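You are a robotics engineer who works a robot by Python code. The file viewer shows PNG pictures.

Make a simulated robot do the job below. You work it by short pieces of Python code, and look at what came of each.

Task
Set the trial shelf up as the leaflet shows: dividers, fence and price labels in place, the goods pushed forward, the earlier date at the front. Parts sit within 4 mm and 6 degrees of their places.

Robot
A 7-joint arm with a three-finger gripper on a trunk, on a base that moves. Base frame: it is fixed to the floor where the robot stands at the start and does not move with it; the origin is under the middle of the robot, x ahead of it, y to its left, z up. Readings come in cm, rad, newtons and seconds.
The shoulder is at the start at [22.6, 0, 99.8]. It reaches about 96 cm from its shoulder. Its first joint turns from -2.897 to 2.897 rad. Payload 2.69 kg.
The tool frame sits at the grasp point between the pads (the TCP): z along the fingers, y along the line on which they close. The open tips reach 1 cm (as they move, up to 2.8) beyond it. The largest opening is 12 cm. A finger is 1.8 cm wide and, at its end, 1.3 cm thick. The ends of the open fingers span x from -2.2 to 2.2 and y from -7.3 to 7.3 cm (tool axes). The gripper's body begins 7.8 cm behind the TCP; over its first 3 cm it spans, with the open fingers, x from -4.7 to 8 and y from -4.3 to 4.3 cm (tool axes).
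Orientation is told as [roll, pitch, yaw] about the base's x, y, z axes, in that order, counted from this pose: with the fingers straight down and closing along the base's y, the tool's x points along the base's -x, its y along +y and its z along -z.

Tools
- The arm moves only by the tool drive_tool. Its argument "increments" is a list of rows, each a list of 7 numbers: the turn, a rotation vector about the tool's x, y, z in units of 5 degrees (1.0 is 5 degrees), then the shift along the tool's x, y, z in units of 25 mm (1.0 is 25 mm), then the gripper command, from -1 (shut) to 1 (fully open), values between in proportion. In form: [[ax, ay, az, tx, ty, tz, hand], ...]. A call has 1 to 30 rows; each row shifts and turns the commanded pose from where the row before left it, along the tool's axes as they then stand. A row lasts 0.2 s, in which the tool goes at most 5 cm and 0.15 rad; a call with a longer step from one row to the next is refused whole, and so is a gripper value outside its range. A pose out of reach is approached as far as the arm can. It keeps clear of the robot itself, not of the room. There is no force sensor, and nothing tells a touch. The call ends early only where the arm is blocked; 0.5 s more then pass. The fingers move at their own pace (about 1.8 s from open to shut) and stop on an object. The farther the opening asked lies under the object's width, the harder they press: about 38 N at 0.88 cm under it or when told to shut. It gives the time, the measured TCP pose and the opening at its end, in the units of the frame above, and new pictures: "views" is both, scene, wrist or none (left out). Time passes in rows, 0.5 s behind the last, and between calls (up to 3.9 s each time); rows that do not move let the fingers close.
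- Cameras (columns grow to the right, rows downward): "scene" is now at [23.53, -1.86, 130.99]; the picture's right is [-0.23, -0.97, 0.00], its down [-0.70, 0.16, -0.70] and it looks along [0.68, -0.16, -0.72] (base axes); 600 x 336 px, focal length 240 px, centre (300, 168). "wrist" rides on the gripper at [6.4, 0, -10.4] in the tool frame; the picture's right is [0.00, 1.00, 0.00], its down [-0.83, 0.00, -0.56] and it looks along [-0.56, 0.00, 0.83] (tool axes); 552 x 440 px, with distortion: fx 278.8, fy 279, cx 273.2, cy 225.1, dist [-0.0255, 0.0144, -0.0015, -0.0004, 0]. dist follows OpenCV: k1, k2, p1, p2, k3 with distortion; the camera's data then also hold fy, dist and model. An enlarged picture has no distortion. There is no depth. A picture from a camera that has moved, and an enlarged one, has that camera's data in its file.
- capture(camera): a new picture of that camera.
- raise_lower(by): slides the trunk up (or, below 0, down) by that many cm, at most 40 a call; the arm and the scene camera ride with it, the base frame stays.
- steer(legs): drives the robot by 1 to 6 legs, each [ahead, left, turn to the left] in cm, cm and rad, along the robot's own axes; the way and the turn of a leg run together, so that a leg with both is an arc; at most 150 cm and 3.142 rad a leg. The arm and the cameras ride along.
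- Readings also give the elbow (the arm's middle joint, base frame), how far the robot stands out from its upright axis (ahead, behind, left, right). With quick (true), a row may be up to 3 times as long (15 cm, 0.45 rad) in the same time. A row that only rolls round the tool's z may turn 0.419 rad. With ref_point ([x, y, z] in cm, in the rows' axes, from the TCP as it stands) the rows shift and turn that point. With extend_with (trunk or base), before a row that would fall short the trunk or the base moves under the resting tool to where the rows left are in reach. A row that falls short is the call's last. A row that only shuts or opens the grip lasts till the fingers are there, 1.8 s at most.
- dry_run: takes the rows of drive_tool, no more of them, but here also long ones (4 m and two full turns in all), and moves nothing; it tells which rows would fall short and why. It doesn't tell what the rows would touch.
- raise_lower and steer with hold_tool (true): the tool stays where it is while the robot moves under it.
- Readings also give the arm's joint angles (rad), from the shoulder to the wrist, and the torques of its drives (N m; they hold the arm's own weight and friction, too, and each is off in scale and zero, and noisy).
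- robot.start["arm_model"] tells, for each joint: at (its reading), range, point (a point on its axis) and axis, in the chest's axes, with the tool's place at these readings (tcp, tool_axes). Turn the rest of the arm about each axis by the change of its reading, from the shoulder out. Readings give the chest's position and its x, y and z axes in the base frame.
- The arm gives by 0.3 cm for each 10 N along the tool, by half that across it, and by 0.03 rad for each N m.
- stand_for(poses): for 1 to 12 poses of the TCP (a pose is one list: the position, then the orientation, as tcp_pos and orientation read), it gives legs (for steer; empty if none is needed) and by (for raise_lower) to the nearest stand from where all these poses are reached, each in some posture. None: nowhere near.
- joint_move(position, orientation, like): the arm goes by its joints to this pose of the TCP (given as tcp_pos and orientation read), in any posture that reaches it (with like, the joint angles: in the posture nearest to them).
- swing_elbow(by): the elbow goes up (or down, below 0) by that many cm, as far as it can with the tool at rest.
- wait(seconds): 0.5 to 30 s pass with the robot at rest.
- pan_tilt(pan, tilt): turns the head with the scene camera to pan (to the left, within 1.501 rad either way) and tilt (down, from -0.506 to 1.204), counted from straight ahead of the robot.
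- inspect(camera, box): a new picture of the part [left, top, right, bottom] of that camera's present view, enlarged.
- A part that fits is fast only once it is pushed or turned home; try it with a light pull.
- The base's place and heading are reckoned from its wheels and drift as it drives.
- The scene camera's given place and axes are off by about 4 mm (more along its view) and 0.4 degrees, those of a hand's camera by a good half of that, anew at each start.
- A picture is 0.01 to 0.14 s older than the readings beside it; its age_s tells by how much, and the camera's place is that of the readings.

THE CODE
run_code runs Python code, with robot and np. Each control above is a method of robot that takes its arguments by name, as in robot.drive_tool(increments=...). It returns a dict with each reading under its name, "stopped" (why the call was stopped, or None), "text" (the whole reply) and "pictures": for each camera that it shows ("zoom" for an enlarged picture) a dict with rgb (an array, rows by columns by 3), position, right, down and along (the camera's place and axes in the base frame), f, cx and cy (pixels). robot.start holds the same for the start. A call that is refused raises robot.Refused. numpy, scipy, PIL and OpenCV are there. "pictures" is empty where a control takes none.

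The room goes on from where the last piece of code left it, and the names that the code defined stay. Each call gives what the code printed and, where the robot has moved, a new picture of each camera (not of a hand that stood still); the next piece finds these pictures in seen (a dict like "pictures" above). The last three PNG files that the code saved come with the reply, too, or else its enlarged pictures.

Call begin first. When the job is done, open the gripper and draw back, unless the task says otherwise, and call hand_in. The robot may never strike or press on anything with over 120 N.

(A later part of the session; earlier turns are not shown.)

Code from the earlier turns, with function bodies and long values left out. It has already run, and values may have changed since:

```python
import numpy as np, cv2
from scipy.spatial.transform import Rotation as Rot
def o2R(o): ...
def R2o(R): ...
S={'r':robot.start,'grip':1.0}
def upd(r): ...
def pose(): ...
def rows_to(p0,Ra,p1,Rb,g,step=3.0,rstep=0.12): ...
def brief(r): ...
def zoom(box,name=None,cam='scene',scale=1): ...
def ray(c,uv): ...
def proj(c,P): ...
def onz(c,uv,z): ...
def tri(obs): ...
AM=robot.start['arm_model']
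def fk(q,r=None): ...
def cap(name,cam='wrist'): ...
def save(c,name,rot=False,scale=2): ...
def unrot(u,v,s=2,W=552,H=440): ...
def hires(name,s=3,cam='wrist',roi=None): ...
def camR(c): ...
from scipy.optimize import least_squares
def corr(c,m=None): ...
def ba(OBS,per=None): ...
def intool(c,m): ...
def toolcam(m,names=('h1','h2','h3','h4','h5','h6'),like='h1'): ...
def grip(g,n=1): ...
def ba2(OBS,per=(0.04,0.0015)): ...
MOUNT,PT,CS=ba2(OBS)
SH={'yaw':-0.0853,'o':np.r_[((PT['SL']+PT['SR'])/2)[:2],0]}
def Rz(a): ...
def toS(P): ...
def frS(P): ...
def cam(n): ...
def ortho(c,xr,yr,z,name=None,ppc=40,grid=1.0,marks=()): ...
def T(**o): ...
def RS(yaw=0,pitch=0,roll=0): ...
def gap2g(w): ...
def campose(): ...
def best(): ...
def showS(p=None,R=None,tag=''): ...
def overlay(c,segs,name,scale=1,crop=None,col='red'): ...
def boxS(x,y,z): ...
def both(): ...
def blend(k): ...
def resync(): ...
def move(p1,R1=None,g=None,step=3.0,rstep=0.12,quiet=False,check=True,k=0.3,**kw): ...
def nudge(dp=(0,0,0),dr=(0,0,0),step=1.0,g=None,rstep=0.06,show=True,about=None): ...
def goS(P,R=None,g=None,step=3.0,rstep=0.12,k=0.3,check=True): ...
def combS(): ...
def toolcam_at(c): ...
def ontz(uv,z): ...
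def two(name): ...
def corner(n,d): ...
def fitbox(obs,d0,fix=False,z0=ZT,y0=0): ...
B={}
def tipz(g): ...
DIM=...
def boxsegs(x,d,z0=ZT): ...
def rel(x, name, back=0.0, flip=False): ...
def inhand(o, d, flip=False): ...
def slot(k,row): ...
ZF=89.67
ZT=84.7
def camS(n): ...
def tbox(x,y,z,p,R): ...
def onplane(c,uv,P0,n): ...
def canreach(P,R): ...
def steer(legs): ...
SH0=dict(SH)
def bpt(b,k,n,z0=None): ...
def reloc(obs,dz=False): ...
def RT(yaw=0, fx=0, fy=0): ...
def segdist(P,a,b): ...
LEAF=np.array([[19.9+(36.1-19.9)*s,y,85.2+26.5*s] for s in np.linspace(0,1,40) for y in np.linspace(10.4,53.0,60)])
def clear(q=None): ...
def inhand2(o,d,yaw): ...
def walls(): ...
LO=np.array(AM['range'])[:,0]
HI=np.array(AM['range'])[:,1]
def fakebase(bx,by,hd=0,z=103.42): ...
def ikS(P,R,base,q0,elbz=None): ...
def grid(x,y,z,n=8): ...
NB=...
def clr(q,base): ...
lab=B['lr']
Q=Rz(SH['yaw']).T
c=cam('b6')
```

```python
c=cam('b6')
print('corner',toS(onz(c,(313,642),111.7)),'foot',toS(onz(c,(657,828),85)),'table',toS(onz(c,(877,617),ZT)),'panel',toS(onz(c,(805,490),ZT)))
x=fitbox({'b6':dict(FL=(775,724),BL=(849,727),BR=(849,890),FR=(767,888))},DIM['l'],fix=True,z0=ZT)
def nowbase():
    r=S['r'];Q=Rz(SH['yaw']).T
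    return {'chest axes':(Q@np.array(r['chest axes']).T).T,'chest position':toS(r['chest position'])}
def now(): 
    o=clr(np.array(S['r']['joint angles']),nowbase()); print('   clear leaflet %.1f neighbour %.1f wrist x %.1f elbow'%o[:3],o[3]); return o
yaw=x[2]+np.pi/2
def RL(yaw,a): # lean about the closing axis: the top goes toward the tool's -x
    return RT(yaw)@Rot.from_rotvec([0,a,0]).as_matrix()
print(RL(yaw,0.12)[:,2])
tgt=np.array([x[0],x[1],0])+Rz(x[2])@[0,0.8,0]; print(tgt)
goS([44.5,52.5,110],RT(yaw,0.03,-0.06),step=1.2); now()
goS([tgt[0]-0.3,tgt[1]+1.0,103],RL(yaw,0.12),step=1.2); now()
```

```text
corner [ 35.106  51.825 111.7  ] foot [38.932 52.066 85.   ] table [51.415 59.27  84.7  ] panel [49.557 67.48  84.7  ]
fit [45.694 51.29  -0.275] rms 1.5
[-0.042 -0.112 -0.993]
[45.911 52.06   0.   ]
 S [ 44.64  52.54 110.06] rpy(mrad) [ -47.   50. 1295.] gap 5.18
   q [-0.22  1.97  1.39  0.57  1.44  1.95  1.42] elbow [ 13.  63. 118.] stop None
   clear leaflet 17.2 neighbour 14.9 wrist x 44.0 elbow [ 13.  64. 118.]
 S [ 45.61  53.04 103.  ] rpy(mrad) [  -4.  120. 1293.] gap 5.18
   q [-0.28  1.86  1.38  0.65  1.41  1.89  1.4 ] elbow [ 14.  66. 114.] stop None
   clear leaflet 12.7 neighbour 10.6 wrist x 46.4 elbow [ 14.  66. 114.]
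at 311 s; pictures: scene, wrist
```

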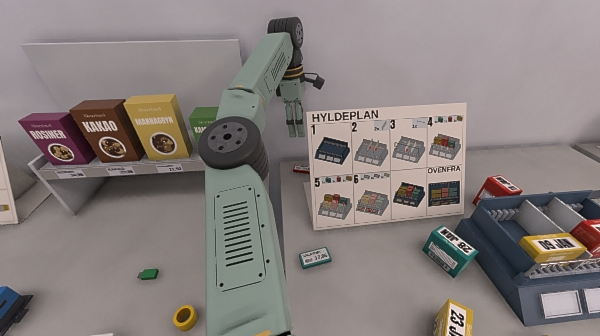

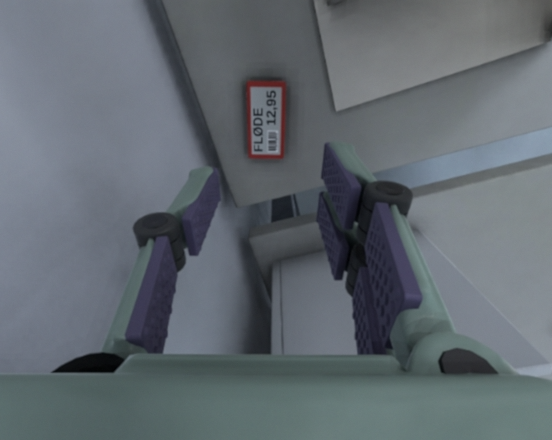

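```python
goS([tgt[0],tgt[1]+0.3,97],RL(yaw,0.12),step=1.0); now()
r=upd(robot.swing_elbow(by=3)); now()
goS([tgt[0],tgt[1]+0.3,92],RL(yaw,0.12),step=1.0); now()
hires('b7'); overlay(cam('b7'),boxsegs(x,DIM['l'],ZT),'a.png')
```

```text
S [45.86 52.46 97.04] rpy(mrad) [   6.  120. 1294.] gap 5.18
   q [-0.33  1.77  1.4   0.78  1.43  1.81  1.35] elbow [ 14.  68. 111.] stop None
   clear leaflet 9.0 neighbour 8.3 wrist x 46.9 elbow [ 14.  68. 111.]
   clear leaflet 9.6 neighbour 9.1 wrist x 46.8 elbow [ 14.  68. 113.]
 S [46.01 52.38 91.97] rpy(mrad) [   4.  120. 1294.] gap 5.18
   q [-0.37  1.79  1.64  0.87  1.24  1.64  1.34] elbow [ 14.  69. 111.] stop None
   clear leaflet 7.5 neighbour 7.9 wrist x 46.9 elbow [ 14.  69. 111.]
at 315 s; pictures: scene, wrist, a.png
```

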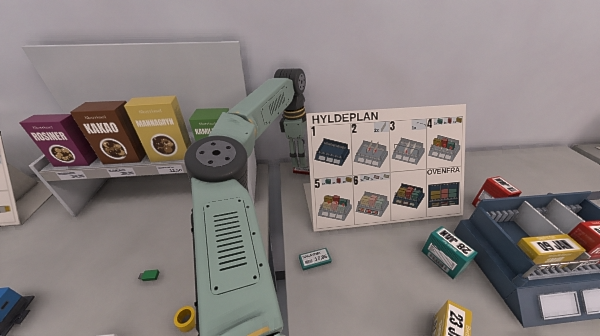

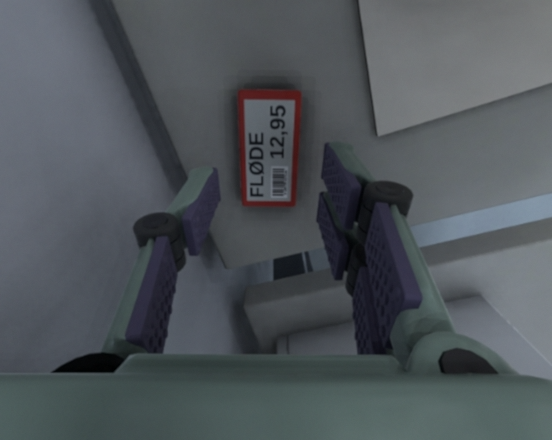

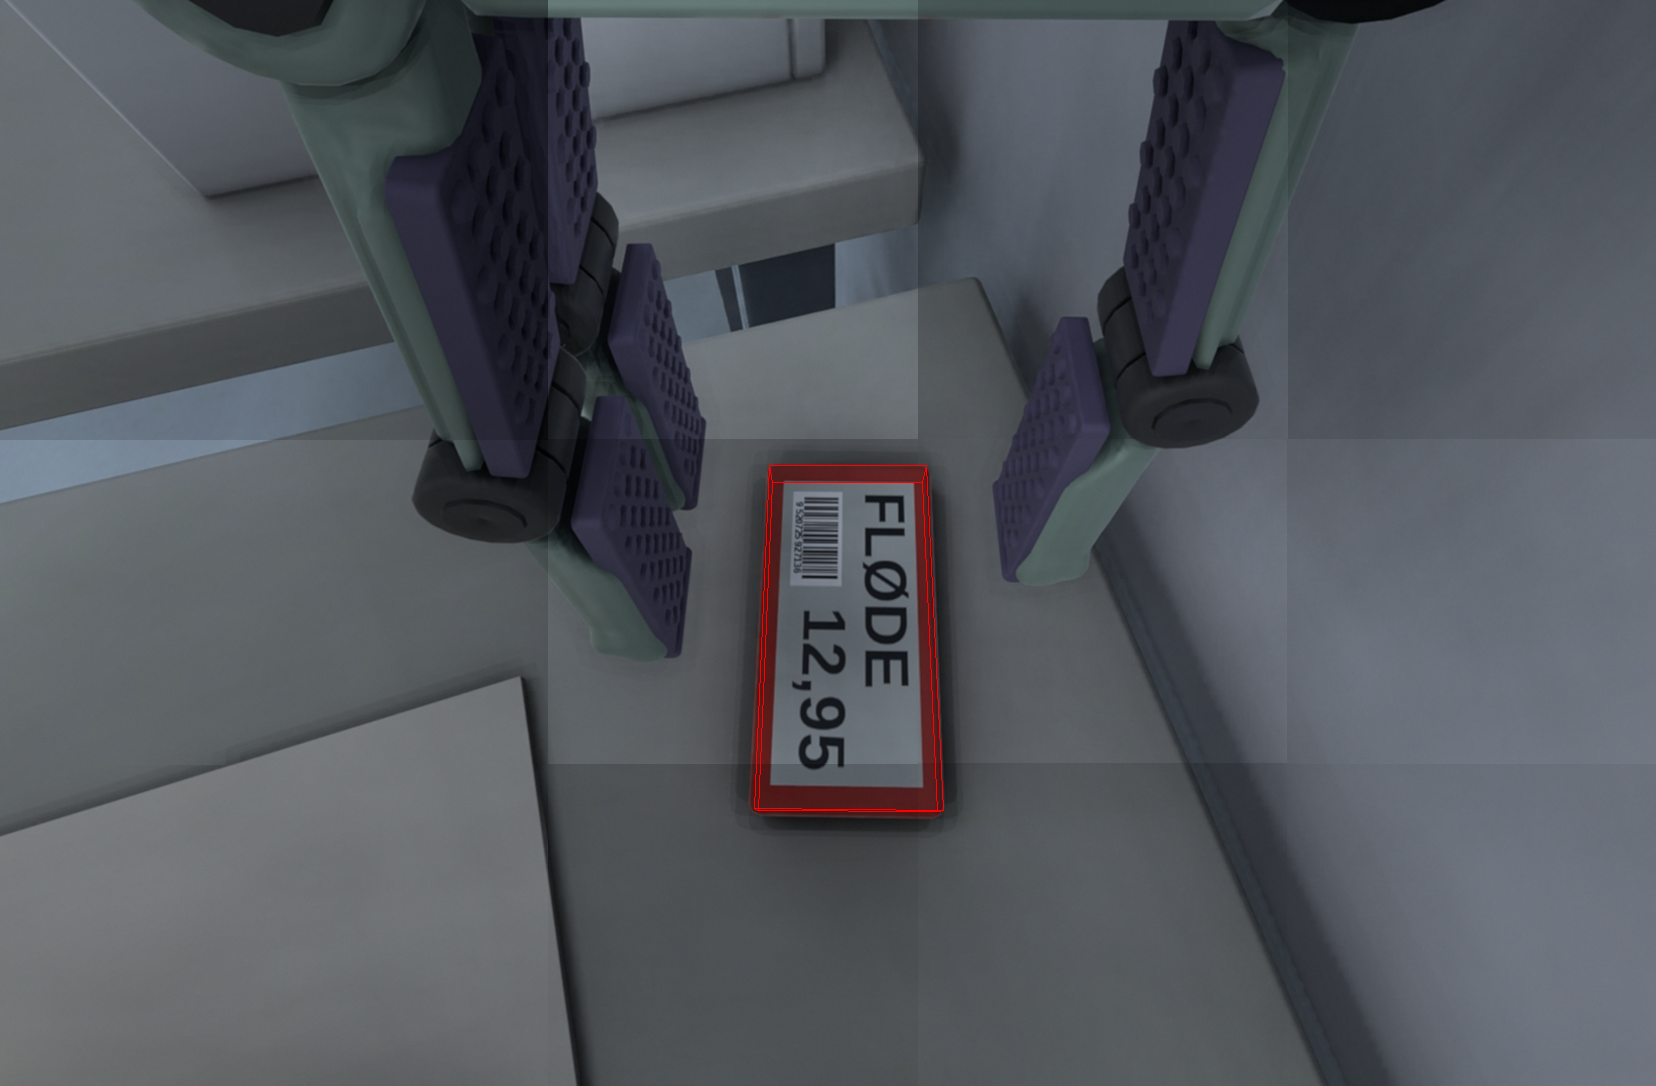

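```python
r=upd(robot.swing_elbow(by=2)); now()
nudge((-0.05,-0.1,-2.5),step=0.6,g=gap2g(4.6)); now()
nudge((0,0,-1.3),step=0.4); now()
nudge((0,0,-0.33),step=0.2); o=now()
grip(gap2g(3.5-0.7)); grip(S['grip']); showS()
nudge((0,0,1.5),step=0.4); now()
save(hires('b8'),'a.png',scale=1)
```

```text
clear leaflet 7.6 neighbour 8.6 wrist x 46.9 elbow [ 14.  69. 113.]
 S [45.97 52.37 89.46] rpy(mrad) [   4.  121. 1294.] gap 4.55
     cmd [45.89 52.27 89.49] tq [-0.21, 35.34, -6.68, -2.75, -0.34, -0.05, -0.1]
   clear leaflet 7.0 neighbour 8.1 wrist x 46.9 elbow [ 14.  69. 112.]
 S [45.9  52.36 88.19] rpy(mrad) [   4.  119. 1294.] gap 4.55
     cmd [45.89 52.27 88.19] tq [0.07, 35.6, -7.21, -3.27, -0.37, -0.08, 0.02]
   clear leaflet 7.0 neighbour 7.9 wrist x 46.9 elbow [ 14.  70. 112.]
 S [45.95 52.32 88.03] rpy(mrad) [   4.  122. 1294.] gap 4.55
     cmd [45.89 52.27 87.86] tq [-0.67, 32.78, -6.63, -3.29, -0.04, 0.01, 0.08]
   clear leaflet 7.0 neighbour 7.9 wrist x 46.9 elbow [ 14.  70. 112.]
t 319.5 tcp [111.05, 26.72, 88.05] o [0.001, 0.114, 1.213] gap 3.59 stop None elbow [80.45, 46.72, 111.44] q [-0.38, 1.817, 1.815, 0.927, 1.114, 1.504, 1.34]
t 319.8 tcp [111.05, 26.72, 88.05] o [0.001, 0.114, 1.213] gap 3.59 stop None elbow [80.45, 46.72, 111.44] q [-0.38, 1.817, 1.815, 0.927, 1.114, 1.504, 1.34]
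 S [45.89 52.3  88.08] rpy(mrad) [   2.  115. 1296.] gap 3.59
 S [45.97 52.26 89.48] rpy(mrad) [  -3.  118. 1294.] gap 3.59
     cmd [45.89 52.27 89.36] tq [0.05, 35.95, -7.42, -3.5, -0.35, 0.17, 0.05]
   clear leaflet 7.0 neighbour 8.0 wrist x 46.7 elbow [ 14.  70. 112.]
at 321 s; pictures: scene, wrist, a.png
```

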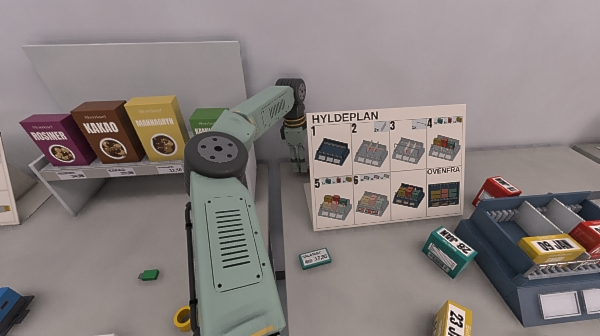

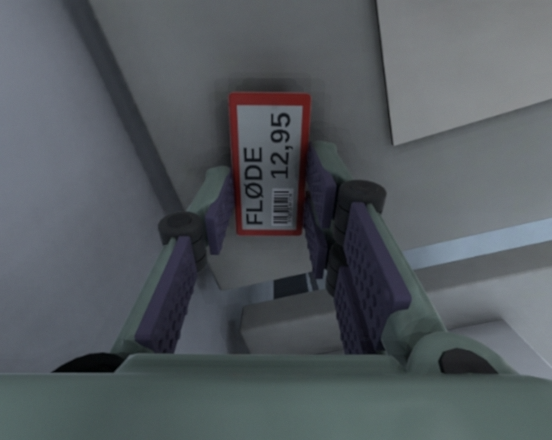

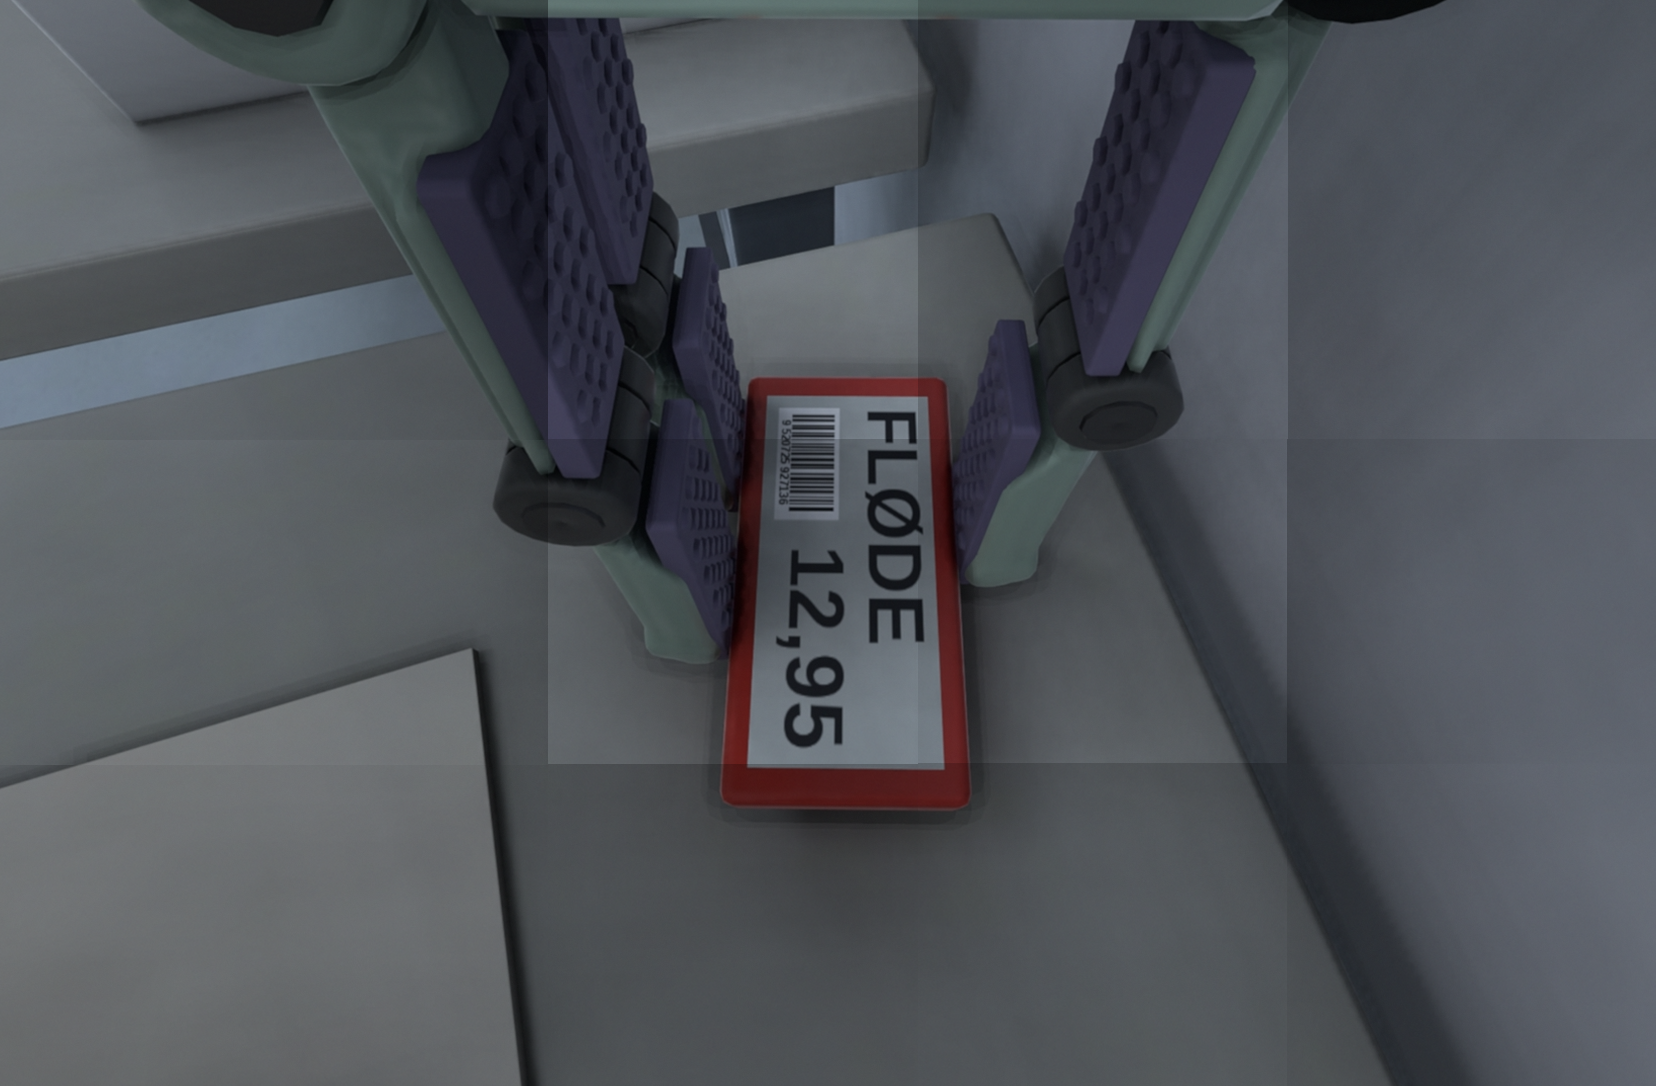

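```python
nudge((-0.5,0.3,6),step=0.8); now()
goS([44.5,54,103],RL(yaw,0.1),step=1.2); now()
goS([43,58,110],RL(yaw,0.0),step=1.2); now()
goS([24,58,110],RL(yaw,0.0),step=2); now()
goS([8,38,102],RL(np.pi/2,0.12),step=2.5)
goS([7,38,89.5],RL(np.pi/2,0.12),step=1.5)
for i in range(3):
    nudge((0,0,-0.47),step=0.2)
```

```text
S [45.58 52.62 95.44] rpy(mrad) [  -1.  117. 1294.] gap 3.59
     cmd [45.39 52.57 95.36] tq [0.54, 35.53, -6.67, -3.38, -0.47, 0.03, -0.05]
   clear leaflet 9.3 neighbour 9.5 wrist x 46.3 elbow [ 13.  69. 115.]
 S [ 44.55  54.07 103.09] rpy(mrad) [  -3.  101. 1294.] gap 3.59
   q [-0.35  2.02  1.78  0.77  1.01  1.74  1.41] elbow [ 12.  68. 118.] stop None
   clear leaflet 15.0 neighbour 12.2 wrist x 45.2 elbow [ 12.  68. 118.]
 S [ 43.01  58.17 109.99] rpy(mrad) [   1.   -2. 1294.] gap 3.59
   q [-0.35  2.12  1.78  0.7   1.06  1.86  1.48] elbow [ 10.  67. 122.] stop None
   clear leaflet 20.9 neighbour 11.8 wrist x 43.0 elbow [ 10.  67. 122.]
 S [ 23.99  58.08 110.07] rpy(mrad) [   2.   -2. 1296.] gap 3.59
   q [-0.96  2.09  1.21  1.67  1.    1.83  0.95] elbow [  0.  83. 122.] stop None
   clear leaflet 25.4 neighbour 24.0 wrist x 24.1 elbow [  0.  83. 122.]
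 S [  7.88  38.07 101.89] rpy(mrad) [  -5.  117. 1567.] gap 3.59
   q [-0.61  1.93  1.1   2.15  1.02  1.61 -0.11] elbow [  9.  76. 118.] stop None
 S [ 7.02 37.95 89.37] rpy(mrad) [   2.  120. 1567.] gap 3.59
   q [-0.61  1.8   1.37  2.34  1.29  1.43 -0.18] elbow [ 10.  77. 113.] stop None
 S [ 7.06 37.95 88.91] rpy(mrad) [   2.  120. 1567.] gap 3.59
     cmd [ 7.01 37.99 88.99] tq [0.02, 17.64, -7.95, -2.15, -0.09, -0.22, 0.03]
 S [ 7.01 38.01 88.4 ] rpy(mrad) [   2.  120. 1567.] gap 3.59
     cmd [ 7.01 37.99 88.52] tq [0.61, 18.01, -8.44, -2.55, -0.05, -0.14, -0.02]
 S [ 6.99 37.96 88.07] rpy(mrad) [   2.  120. 1568.] gap 3.59
     cmd [ 7.01 37.99 88.05] tq [0.65, 18.38, -7.1, -2.26, -0.29, -0.08, 0.08]
at 336 s; pictures: scene, wrist
```

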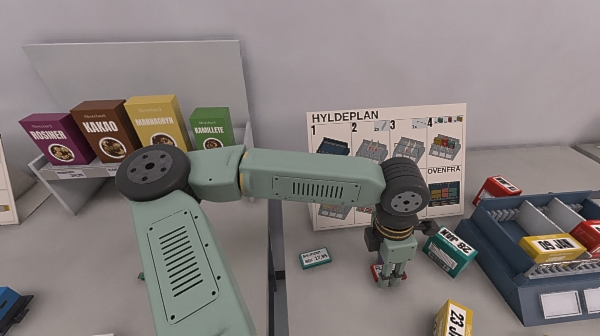

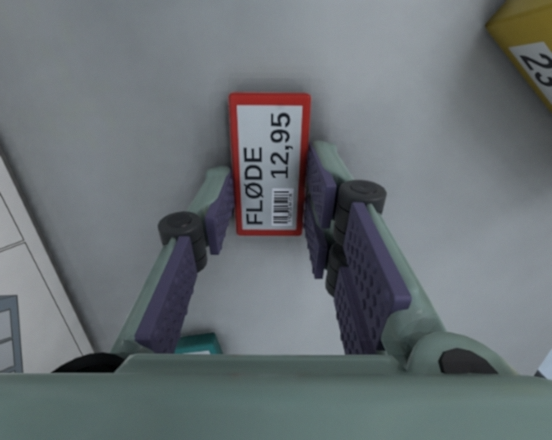

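```python
grip(gap2g(4.6))
nudge((0,0,4),step=1)
goS([7,34,111],RT(np.pi/2),g=gap2g(8))
goS([6,50,111],RT(np.pi/2))
r=steer([[-9,0,0],[0,-55,0]])
r=upd(robot.pan_tilt(pan=0,tilt=0.9))
goS([2,5,110],RT(0.0),g=1)
hires('r6'); c=cam('r6'); overlay(c,combS()+sum([boxsegs(slot(k,0),DIM[k],ZF)[:1] for k in 'yrg'],[]),'a.png')
```

```text
t 336.9 tcp [71.17, 15.57, 87.99] o [0.004, 0.118, 1.494] gap 4.6 stop None elbow [78.1, 53.83, 112.0] q [-0.604, 1.792, 1.41, 2.349, 1.321, 1.41, -0.199]
 S [ 7.01 37.94 91.99] rpy(mrad) [   2.  119. 1577.] gap 4.6
     cmd [ 7.01 37.99 92.05] tq [0.46, 18.92, -7.76, -3.56, -0.16, -0.11, -0.03]
 S [  7.1   33.91 110.93] rpy(mrad) [   2.    3. 1576.] gap 8.03
   q [-0.37  2.08  1.05  1.85  0.91  1.85 -0.16] elbow [ 10.  68. 122.] stop None
 S [  5.9   49.94 110.98] rpy(mrad) [  -4.    3. 1575.] gap 8.03
   q [-0.85  1.94  0.8   2.11  0.81  1.95 -0.  ] elbow [  3.  83. 119.] stop None
stop None base [-52.3   6.   -0. ] hd 0.009
 S [ -3.09  -3.92 110.95] rpy(mrad) [  -3.   -2. 1584.] gap 8.03
 S [  2.08   4.96 110.01] rpy(mrad) [-7. -5. -1.] gap 12.02
   q [-1.12  1.93  0.88  2.05  0.89  1.94  1.96] elbow [-13.  35. 118.] stop None
at 351 s; pictures: scene, wrist, a.png
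```

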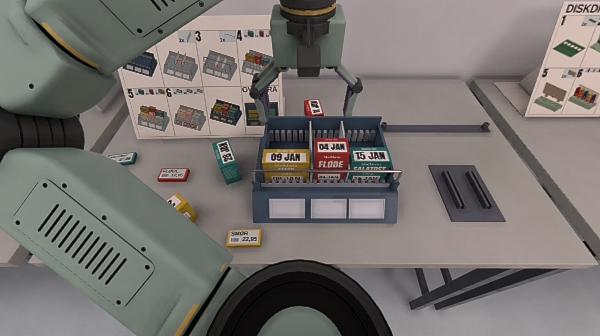

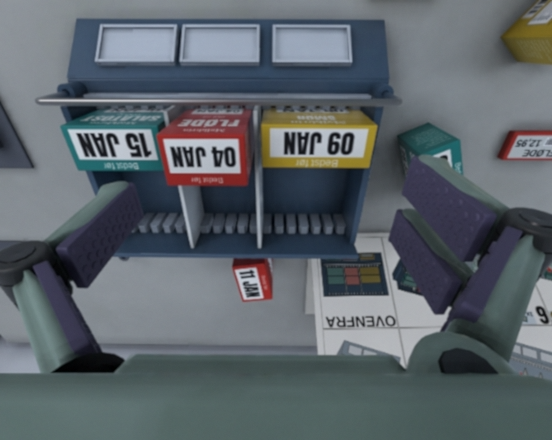

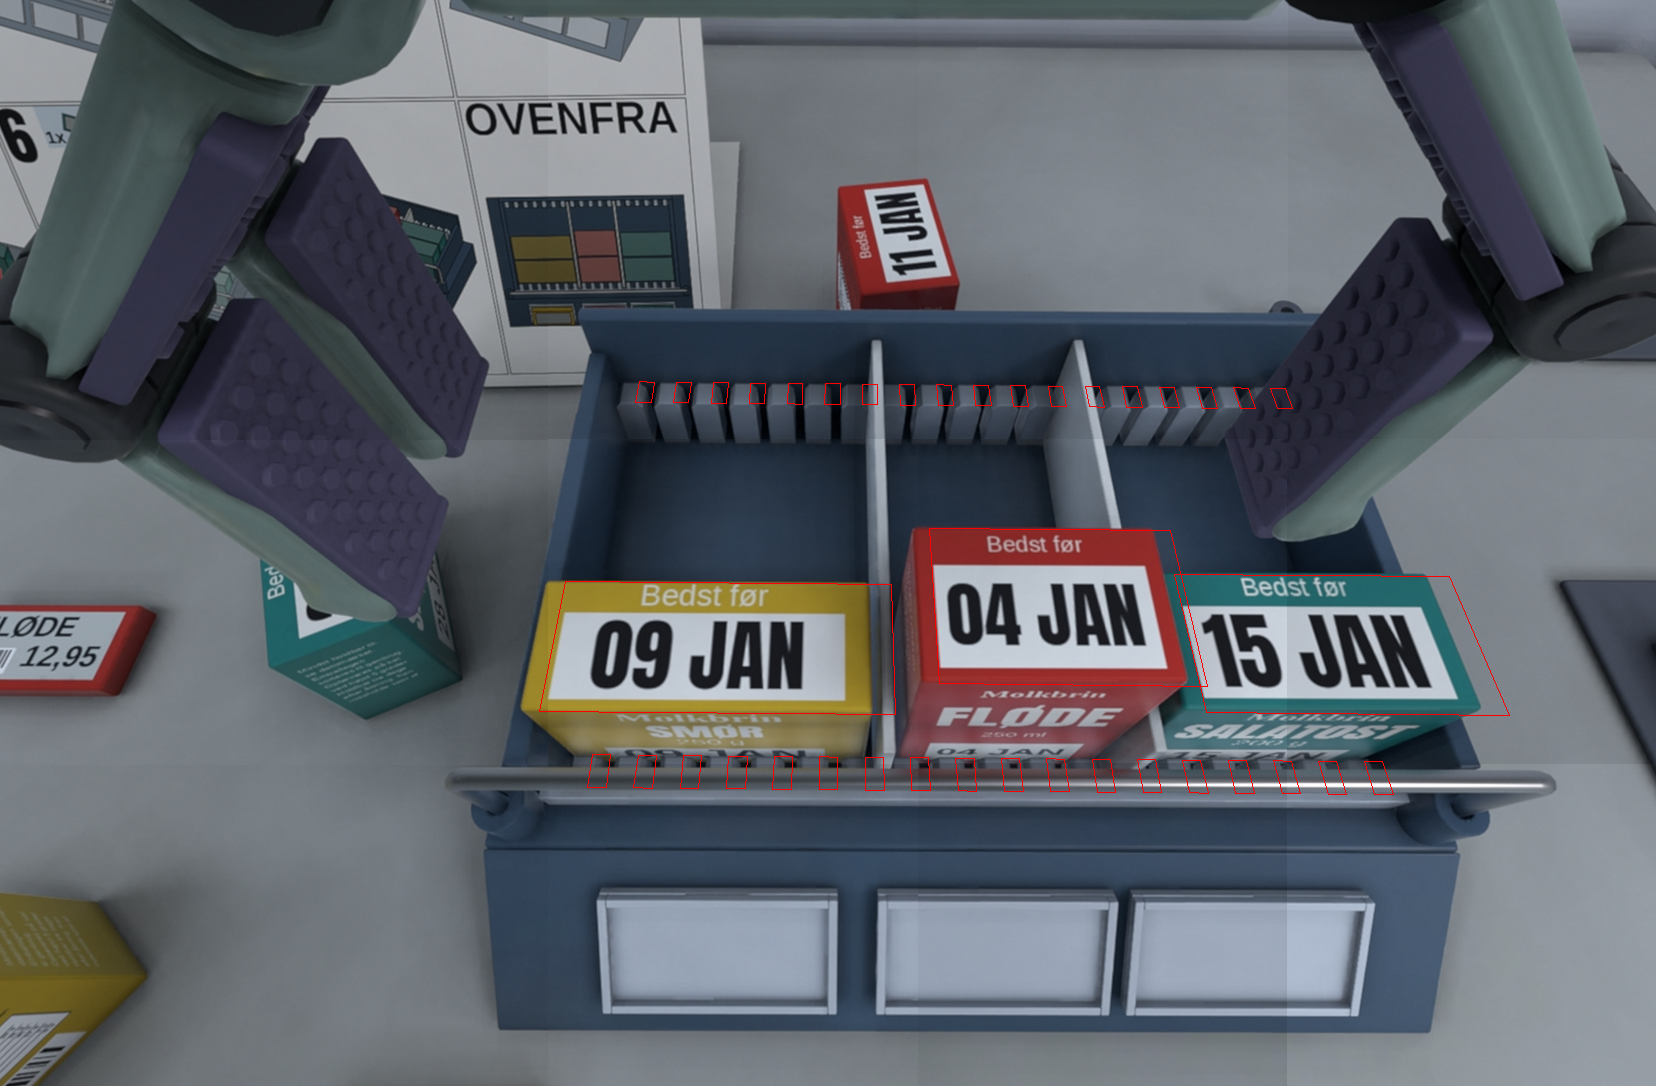

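```python
REF={n:(np.array(PT[n])-SH0['o'])@Rz(SH0['yaw']) for n in PT}
reloc({'r6':[(REF[n],uv) for n,uv in {'A':(499,1028),'B':(1430,1032),'slopeL':(485,851),'slopeR':(1459,854),'1BL':(603,1013),'1BR':(836,1014),'2BL':(877,1014),'2BR':(1109,1015),'3BL':(1126,1015),'3BR':(1358,1016),'1TL':(598,900),'3TR':(1374,903),'BWL':(582,320)}.items()]+[((15.35,3,95.75),(877,341)),((15.35,-4.5,95.75),(1078,341))]})
b=B['y23']; yw=b[2]+2*np.pi
goS([-3,22,108],RT(2.0))
goS([b[0],b[1],104],RT(yw))
goS([b[0],b[1],96],RT(yw),step=2)
hires('y6'); overlay(cam('y6'),boxsegs(b,DIM['y'],ZT),'a.png')
```

```text
reloc [ 0.093  0.539  0.003 -0.   ] res [-1.  1.  0.  2.  0. -1. -0. -1.  0.  0. -0.  0. -1.  0. -0.  0.  2.  0.  1.  0. -0. -2.  0. -1. -2.  1.  1. -1. -0.  0. -0.]
 S [ -2.93  22.08 107.98] rpy(mrad) [   2.    3. 2004.] gap 12.02
   q [-1.76  1.95  0.93  2.1   0.89  1.87  0.57] elbow [-33.  38. 119.] stop None
 S [ -7.2   32.77 103.96] rpy(mrad) [    3.    -2. -2219.] gap 12.02
   q [-2.04  1.91  1.06  2.08  1.01  1.81 -1.12] elbow [-41.  37. 117.] stop None
 S [-7.2  32.66 95.99] rpy(mrad) [    0.    -2. -2221.] gap 12.02
   q [-2.05  1.82  1.21  2.21  1.16  1.7  -1.15] elbow [-42.  38. 113.] stop None
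at 360 s; pictures: scene, wrist, a.png
```

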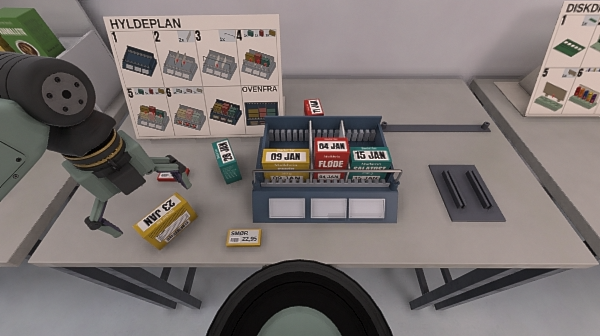

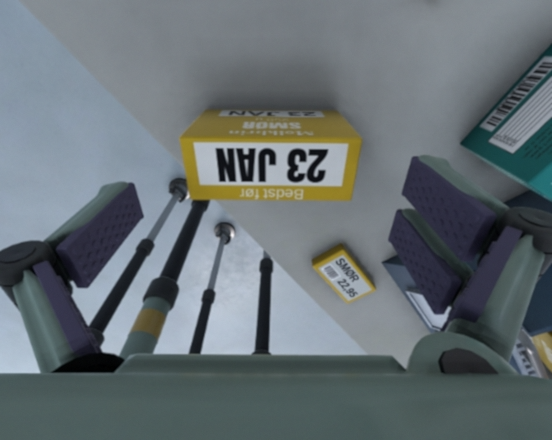

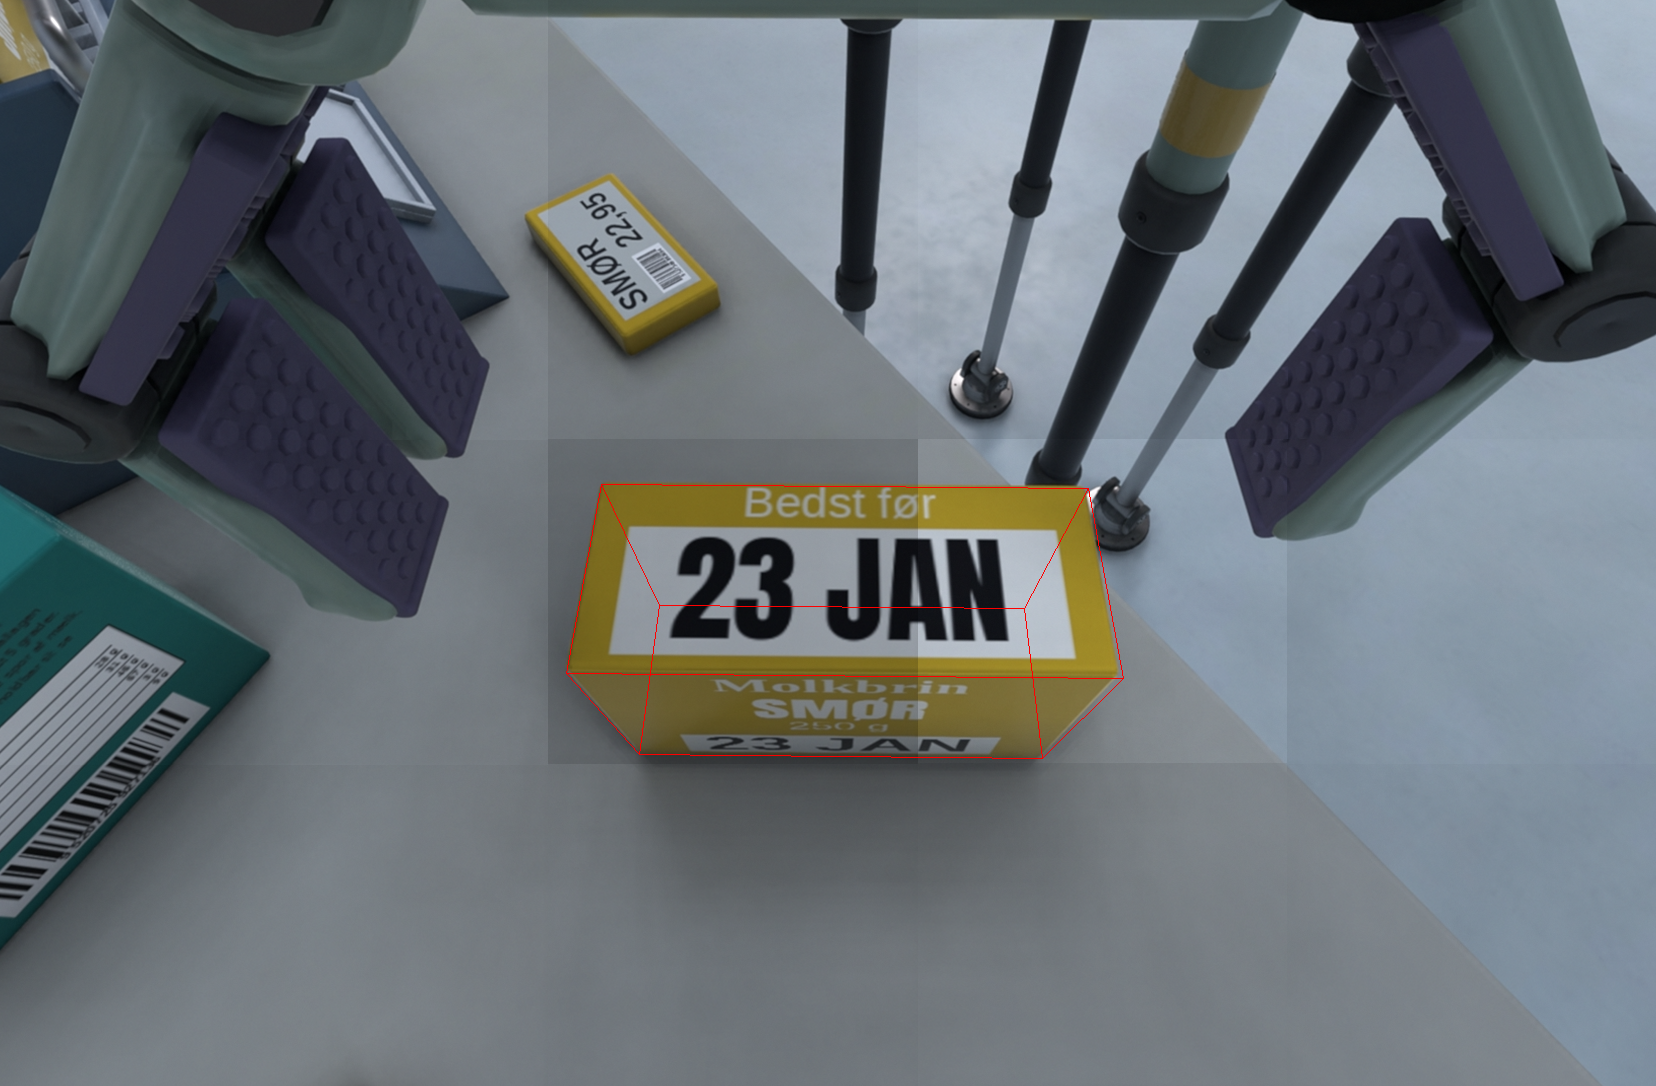

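```python
x=fitbox({'y6':dict(FL=(567,671),FR=(1118,676),BR=(1087,488),BL=(600,484),FLb=(642,753),FRb=(1043,758))},DIM['y'],z0=ZT,fix=True)
dxy,dyaw,zt=rel(x,'y6',0.55); print(dxy,dyaw,zt)
nudge((dxy[0],dxy[1],0),(0,0,dyaw),g=gap2g(11))
nudge((0,0,92.56-zt),step=1)
grip(gap2g(9.75-0.85)); grip(S['grip']); showS()
nudge((0,0,2),step=0.5)
save(hires('y7'),'a.png',scale=1)
```

```text
fit [-7.185 32.666 -2.221] rms 1.5
[-0.316 -0.438] -0.00020378979426816102 96.04542480339367
 S [-7.53 32.27 95.98] rpy(mrad) [    0.    -1. -2222.] gap 10.98
     cmd [-7.51 32.26 96.  ] tq [0.04, 18.93, -8.0, -3.97, -0.18, 0.06, 0.0]
 S [-7.53 32.28 92.66] rpy(mrad) [    2.    -3. -2221.] gap 10.98
     cmd [-7.51 32.26 92.51] tq [-0.04, 19.25, -7.36, -2.46, -0.01, -0.03, -0.03]
t 363.1 tcp [56.31, 11.72, 92.65] o [0.002, -0.002, -2.3] gap 9.72 stop None elbow [21.51, 20.41, 112.08] q [-2.063, 1.778, 1.279, 2.269, 1.223, 1.653, -1.169]
t 363.4 tcp [56.31, 11.72, 92.65] o [0.002, -0.002, -2.3] gap 9.72 stop None elbow [21.51, 20.41, 112.08] q [-2.063, 1.778, 1.279, 2.269, 1.223, 1.653, -1.169]
 S [-7.53 32.26 92.66] rpy(mrad) [    2.    -2. -2221.] gap 9.72
 S [-7.45 32.31 94.53] rpy(mrad) [    1.    -2. -2221.] gap 9.72
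     cmd [-7.51 32.26 94.51] tq [0.85, 20.02, -8.5, -3.85, -0.15, 0.01, 0.05]
at 365 s; pictures: scene, wrist, a.png
```

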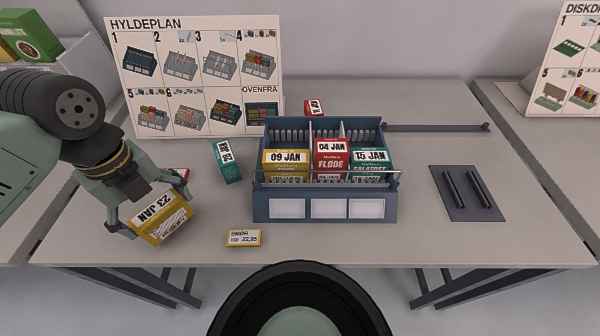

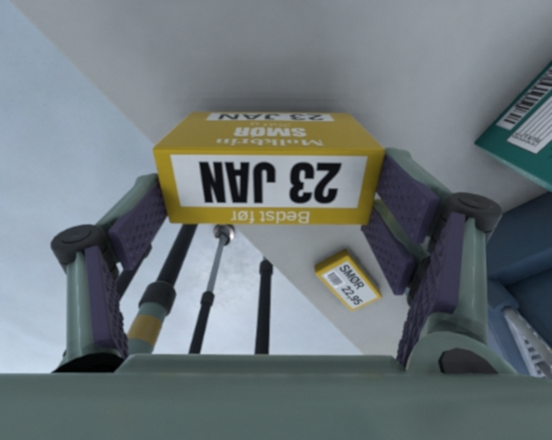

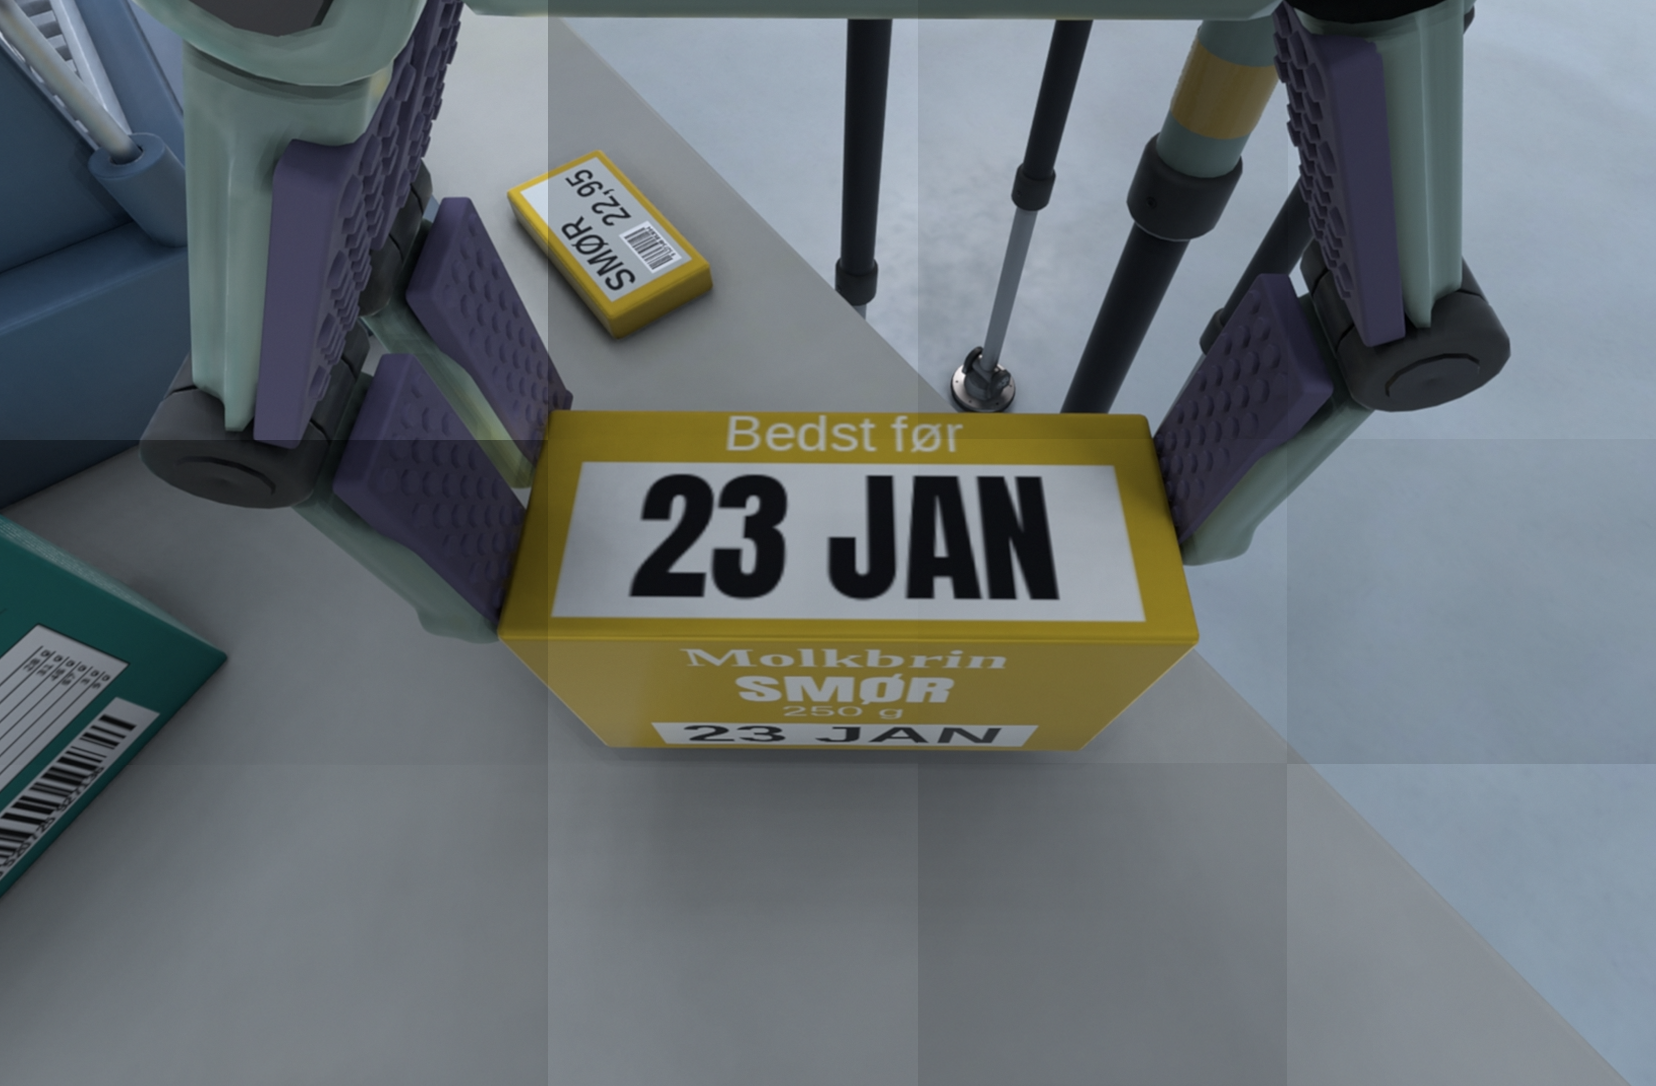

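```python
H=inhand2(dict(FL=(498,637),FR=(1200,643),BR=(1146,416),BL=(551,410),FLb=(606,746),FRb=(1081,751)),DIM['y'],0)
goS([-5,32,106],RT(yw),step=2)
goS([0,30,107],RT(2.0),step=2,rstep=0.09)
goS([8.4,22,107.5],RT(0.3),step=2,rstep=0.09)
goS([8.4,8.35,107],RT(0),step=2)
goS([8.4,8.35,104.9],RT(0),step=1)
hires('y8'); c=cam('y8'); overlay(c,combS()+walls()+boxsegs(slot('y',0),DIM['y'],ZF)[:1],'a.png'); pt,Rt=toolcam_at(c); showS(pt,Rt); print('box bottom',toS(pt+Rt@H[0]))
```

```text
in hand bottom [ 0.56 -0.02  7.97] top [ 0.52 -0.02  1.22] rot mrad [-0.  7.  1.] rms 0.5
 S [ -5.01  32.02 105.95] rpy(mrad) [    2.    -3. -2221.] gap 9.72
   q [-1.94  1.92  1.04  2.02  1.    1.85 -1.17] elbow [-39.  38. 117.] stop None
 S [ -0.02  29.95 106.82] rpy(mrad) [   3.   -4. 1998.] gap 9.72
   q [-1.76  1.92  1.06  1.93  1.04  1.89  0.79] elbow [-32.  38. 118.] stop None
 S [  8.43  21.97 107.51] rpy(mrad) [ -1.   1. 301.] gap 9.72
   q [-1.43  1.94  1.11  1.83  1.06  1.88  2.27] elbow [-22.  38. 118.] stop None
 S [  8.3    8.33 106.96] rpy(mrad) [-3.  0. -0.] gap 9.72
   q [-1.2   2.    1.09  1.94  0.98  1.81  2.22] elbow [-15.  34. 120.] stop None
 S [  8.28   8.45 104.79] rpy(mrad) [-3.  0.  0.] gap 9.72
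   q [-1.2   1.98  1.12  1.98  1.01  1.78  2.21] elbow [-15.  34. 119.] stop None
 S [  8.28   8.54 104.91] rpy(mrad) [-4. -0.  1.] gap 9.72
box bottom [ 7.715  8.498 96.946]
at 378 s; pictures: scene, wrist, a.png
```

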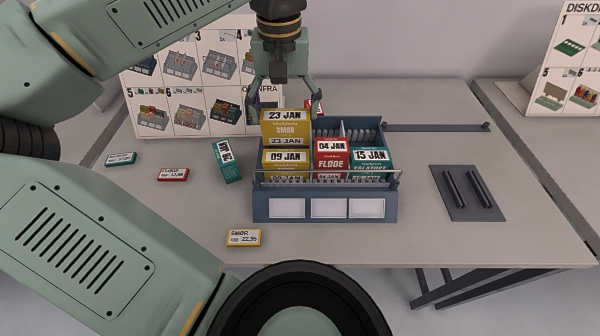

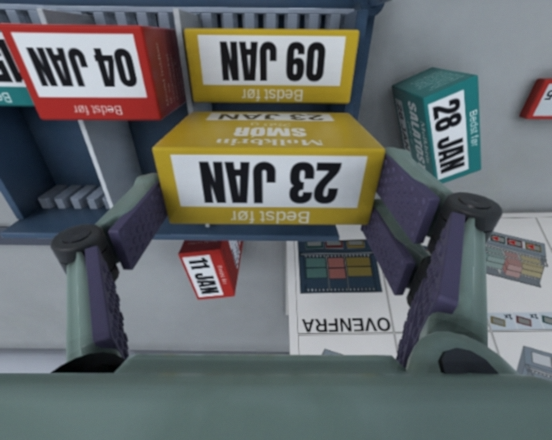

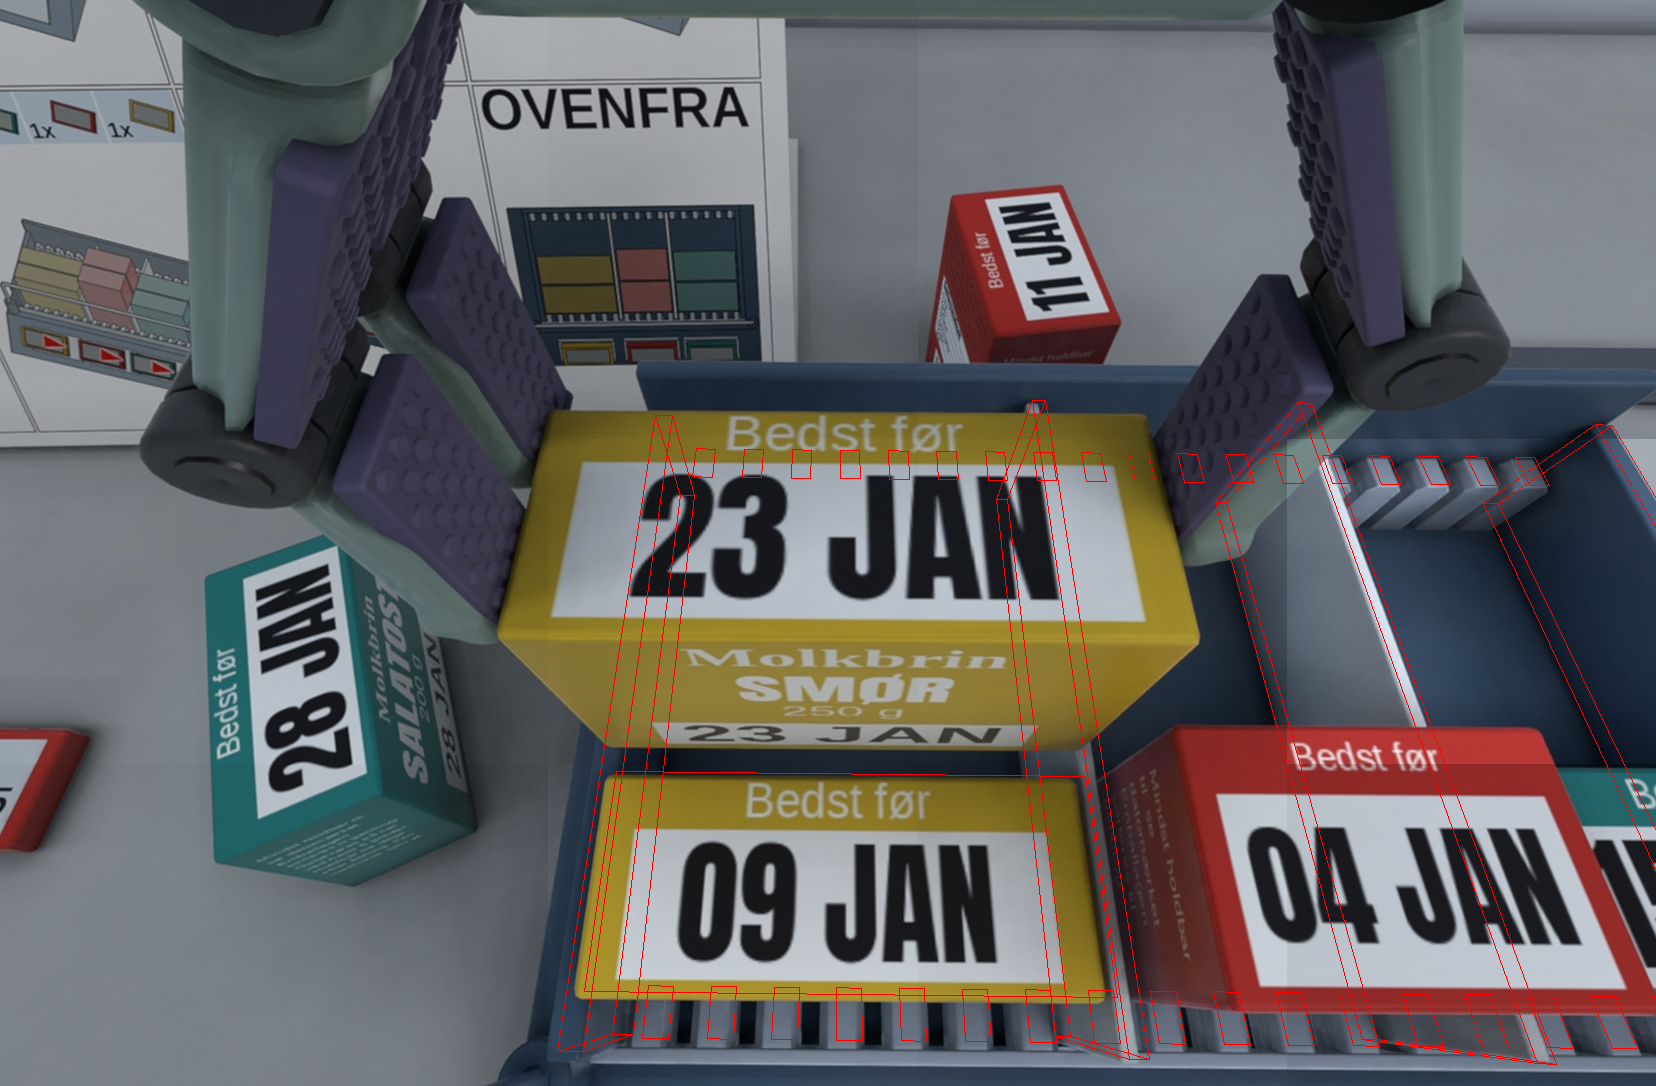

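```python
nudge((0,0,-1.6),step=0.4)
nudge((0,0,-5.2),step=0.6)
nudge((-0.42,0,0),step=0.15)
nudge((-0.1,0,0),step=0.15)
save(hires('y9'),'a.png',scale=1)
```

```text
S [  8.39   8.38 103.21] rpy(mrad) [-4.  0.  0.] gap 9.72
     cmd [  8.36   8.38 103.27] tq [0.53, 20.98, -8.32, -5.14, -0.21, 0.07, 0.09]
 S [ 8.44  8.41 98.05] rpy(mrad) [-3. -0.  0.] gap 9.72
     cmd [ 8.36  8.38 98.07] tq [-0.66, 20.57, -9.0, -4.07, -0.16, 0.08, -0.01]
 S [ 8.06  8.44 98.02] rpy(mrad) [-3. -1.  0.] gap 9.72
     cmd [ 7.94  8.38 98.07] tq [-0.29, 19.81, -9.01, -4.04, -0.15, 0.05, -0.01]
 S [ 7.98  8.4  97.94] rpy(mrad) [-5. -4.  1.] gap 9.72
     cmd [ 7.84  8.38 98.07] tq [-0.88, 19.57, -8.43, -2.86, -0.59, 0.32, 0.01]
at 383 s; pictures: scene, wrist, a.png
```

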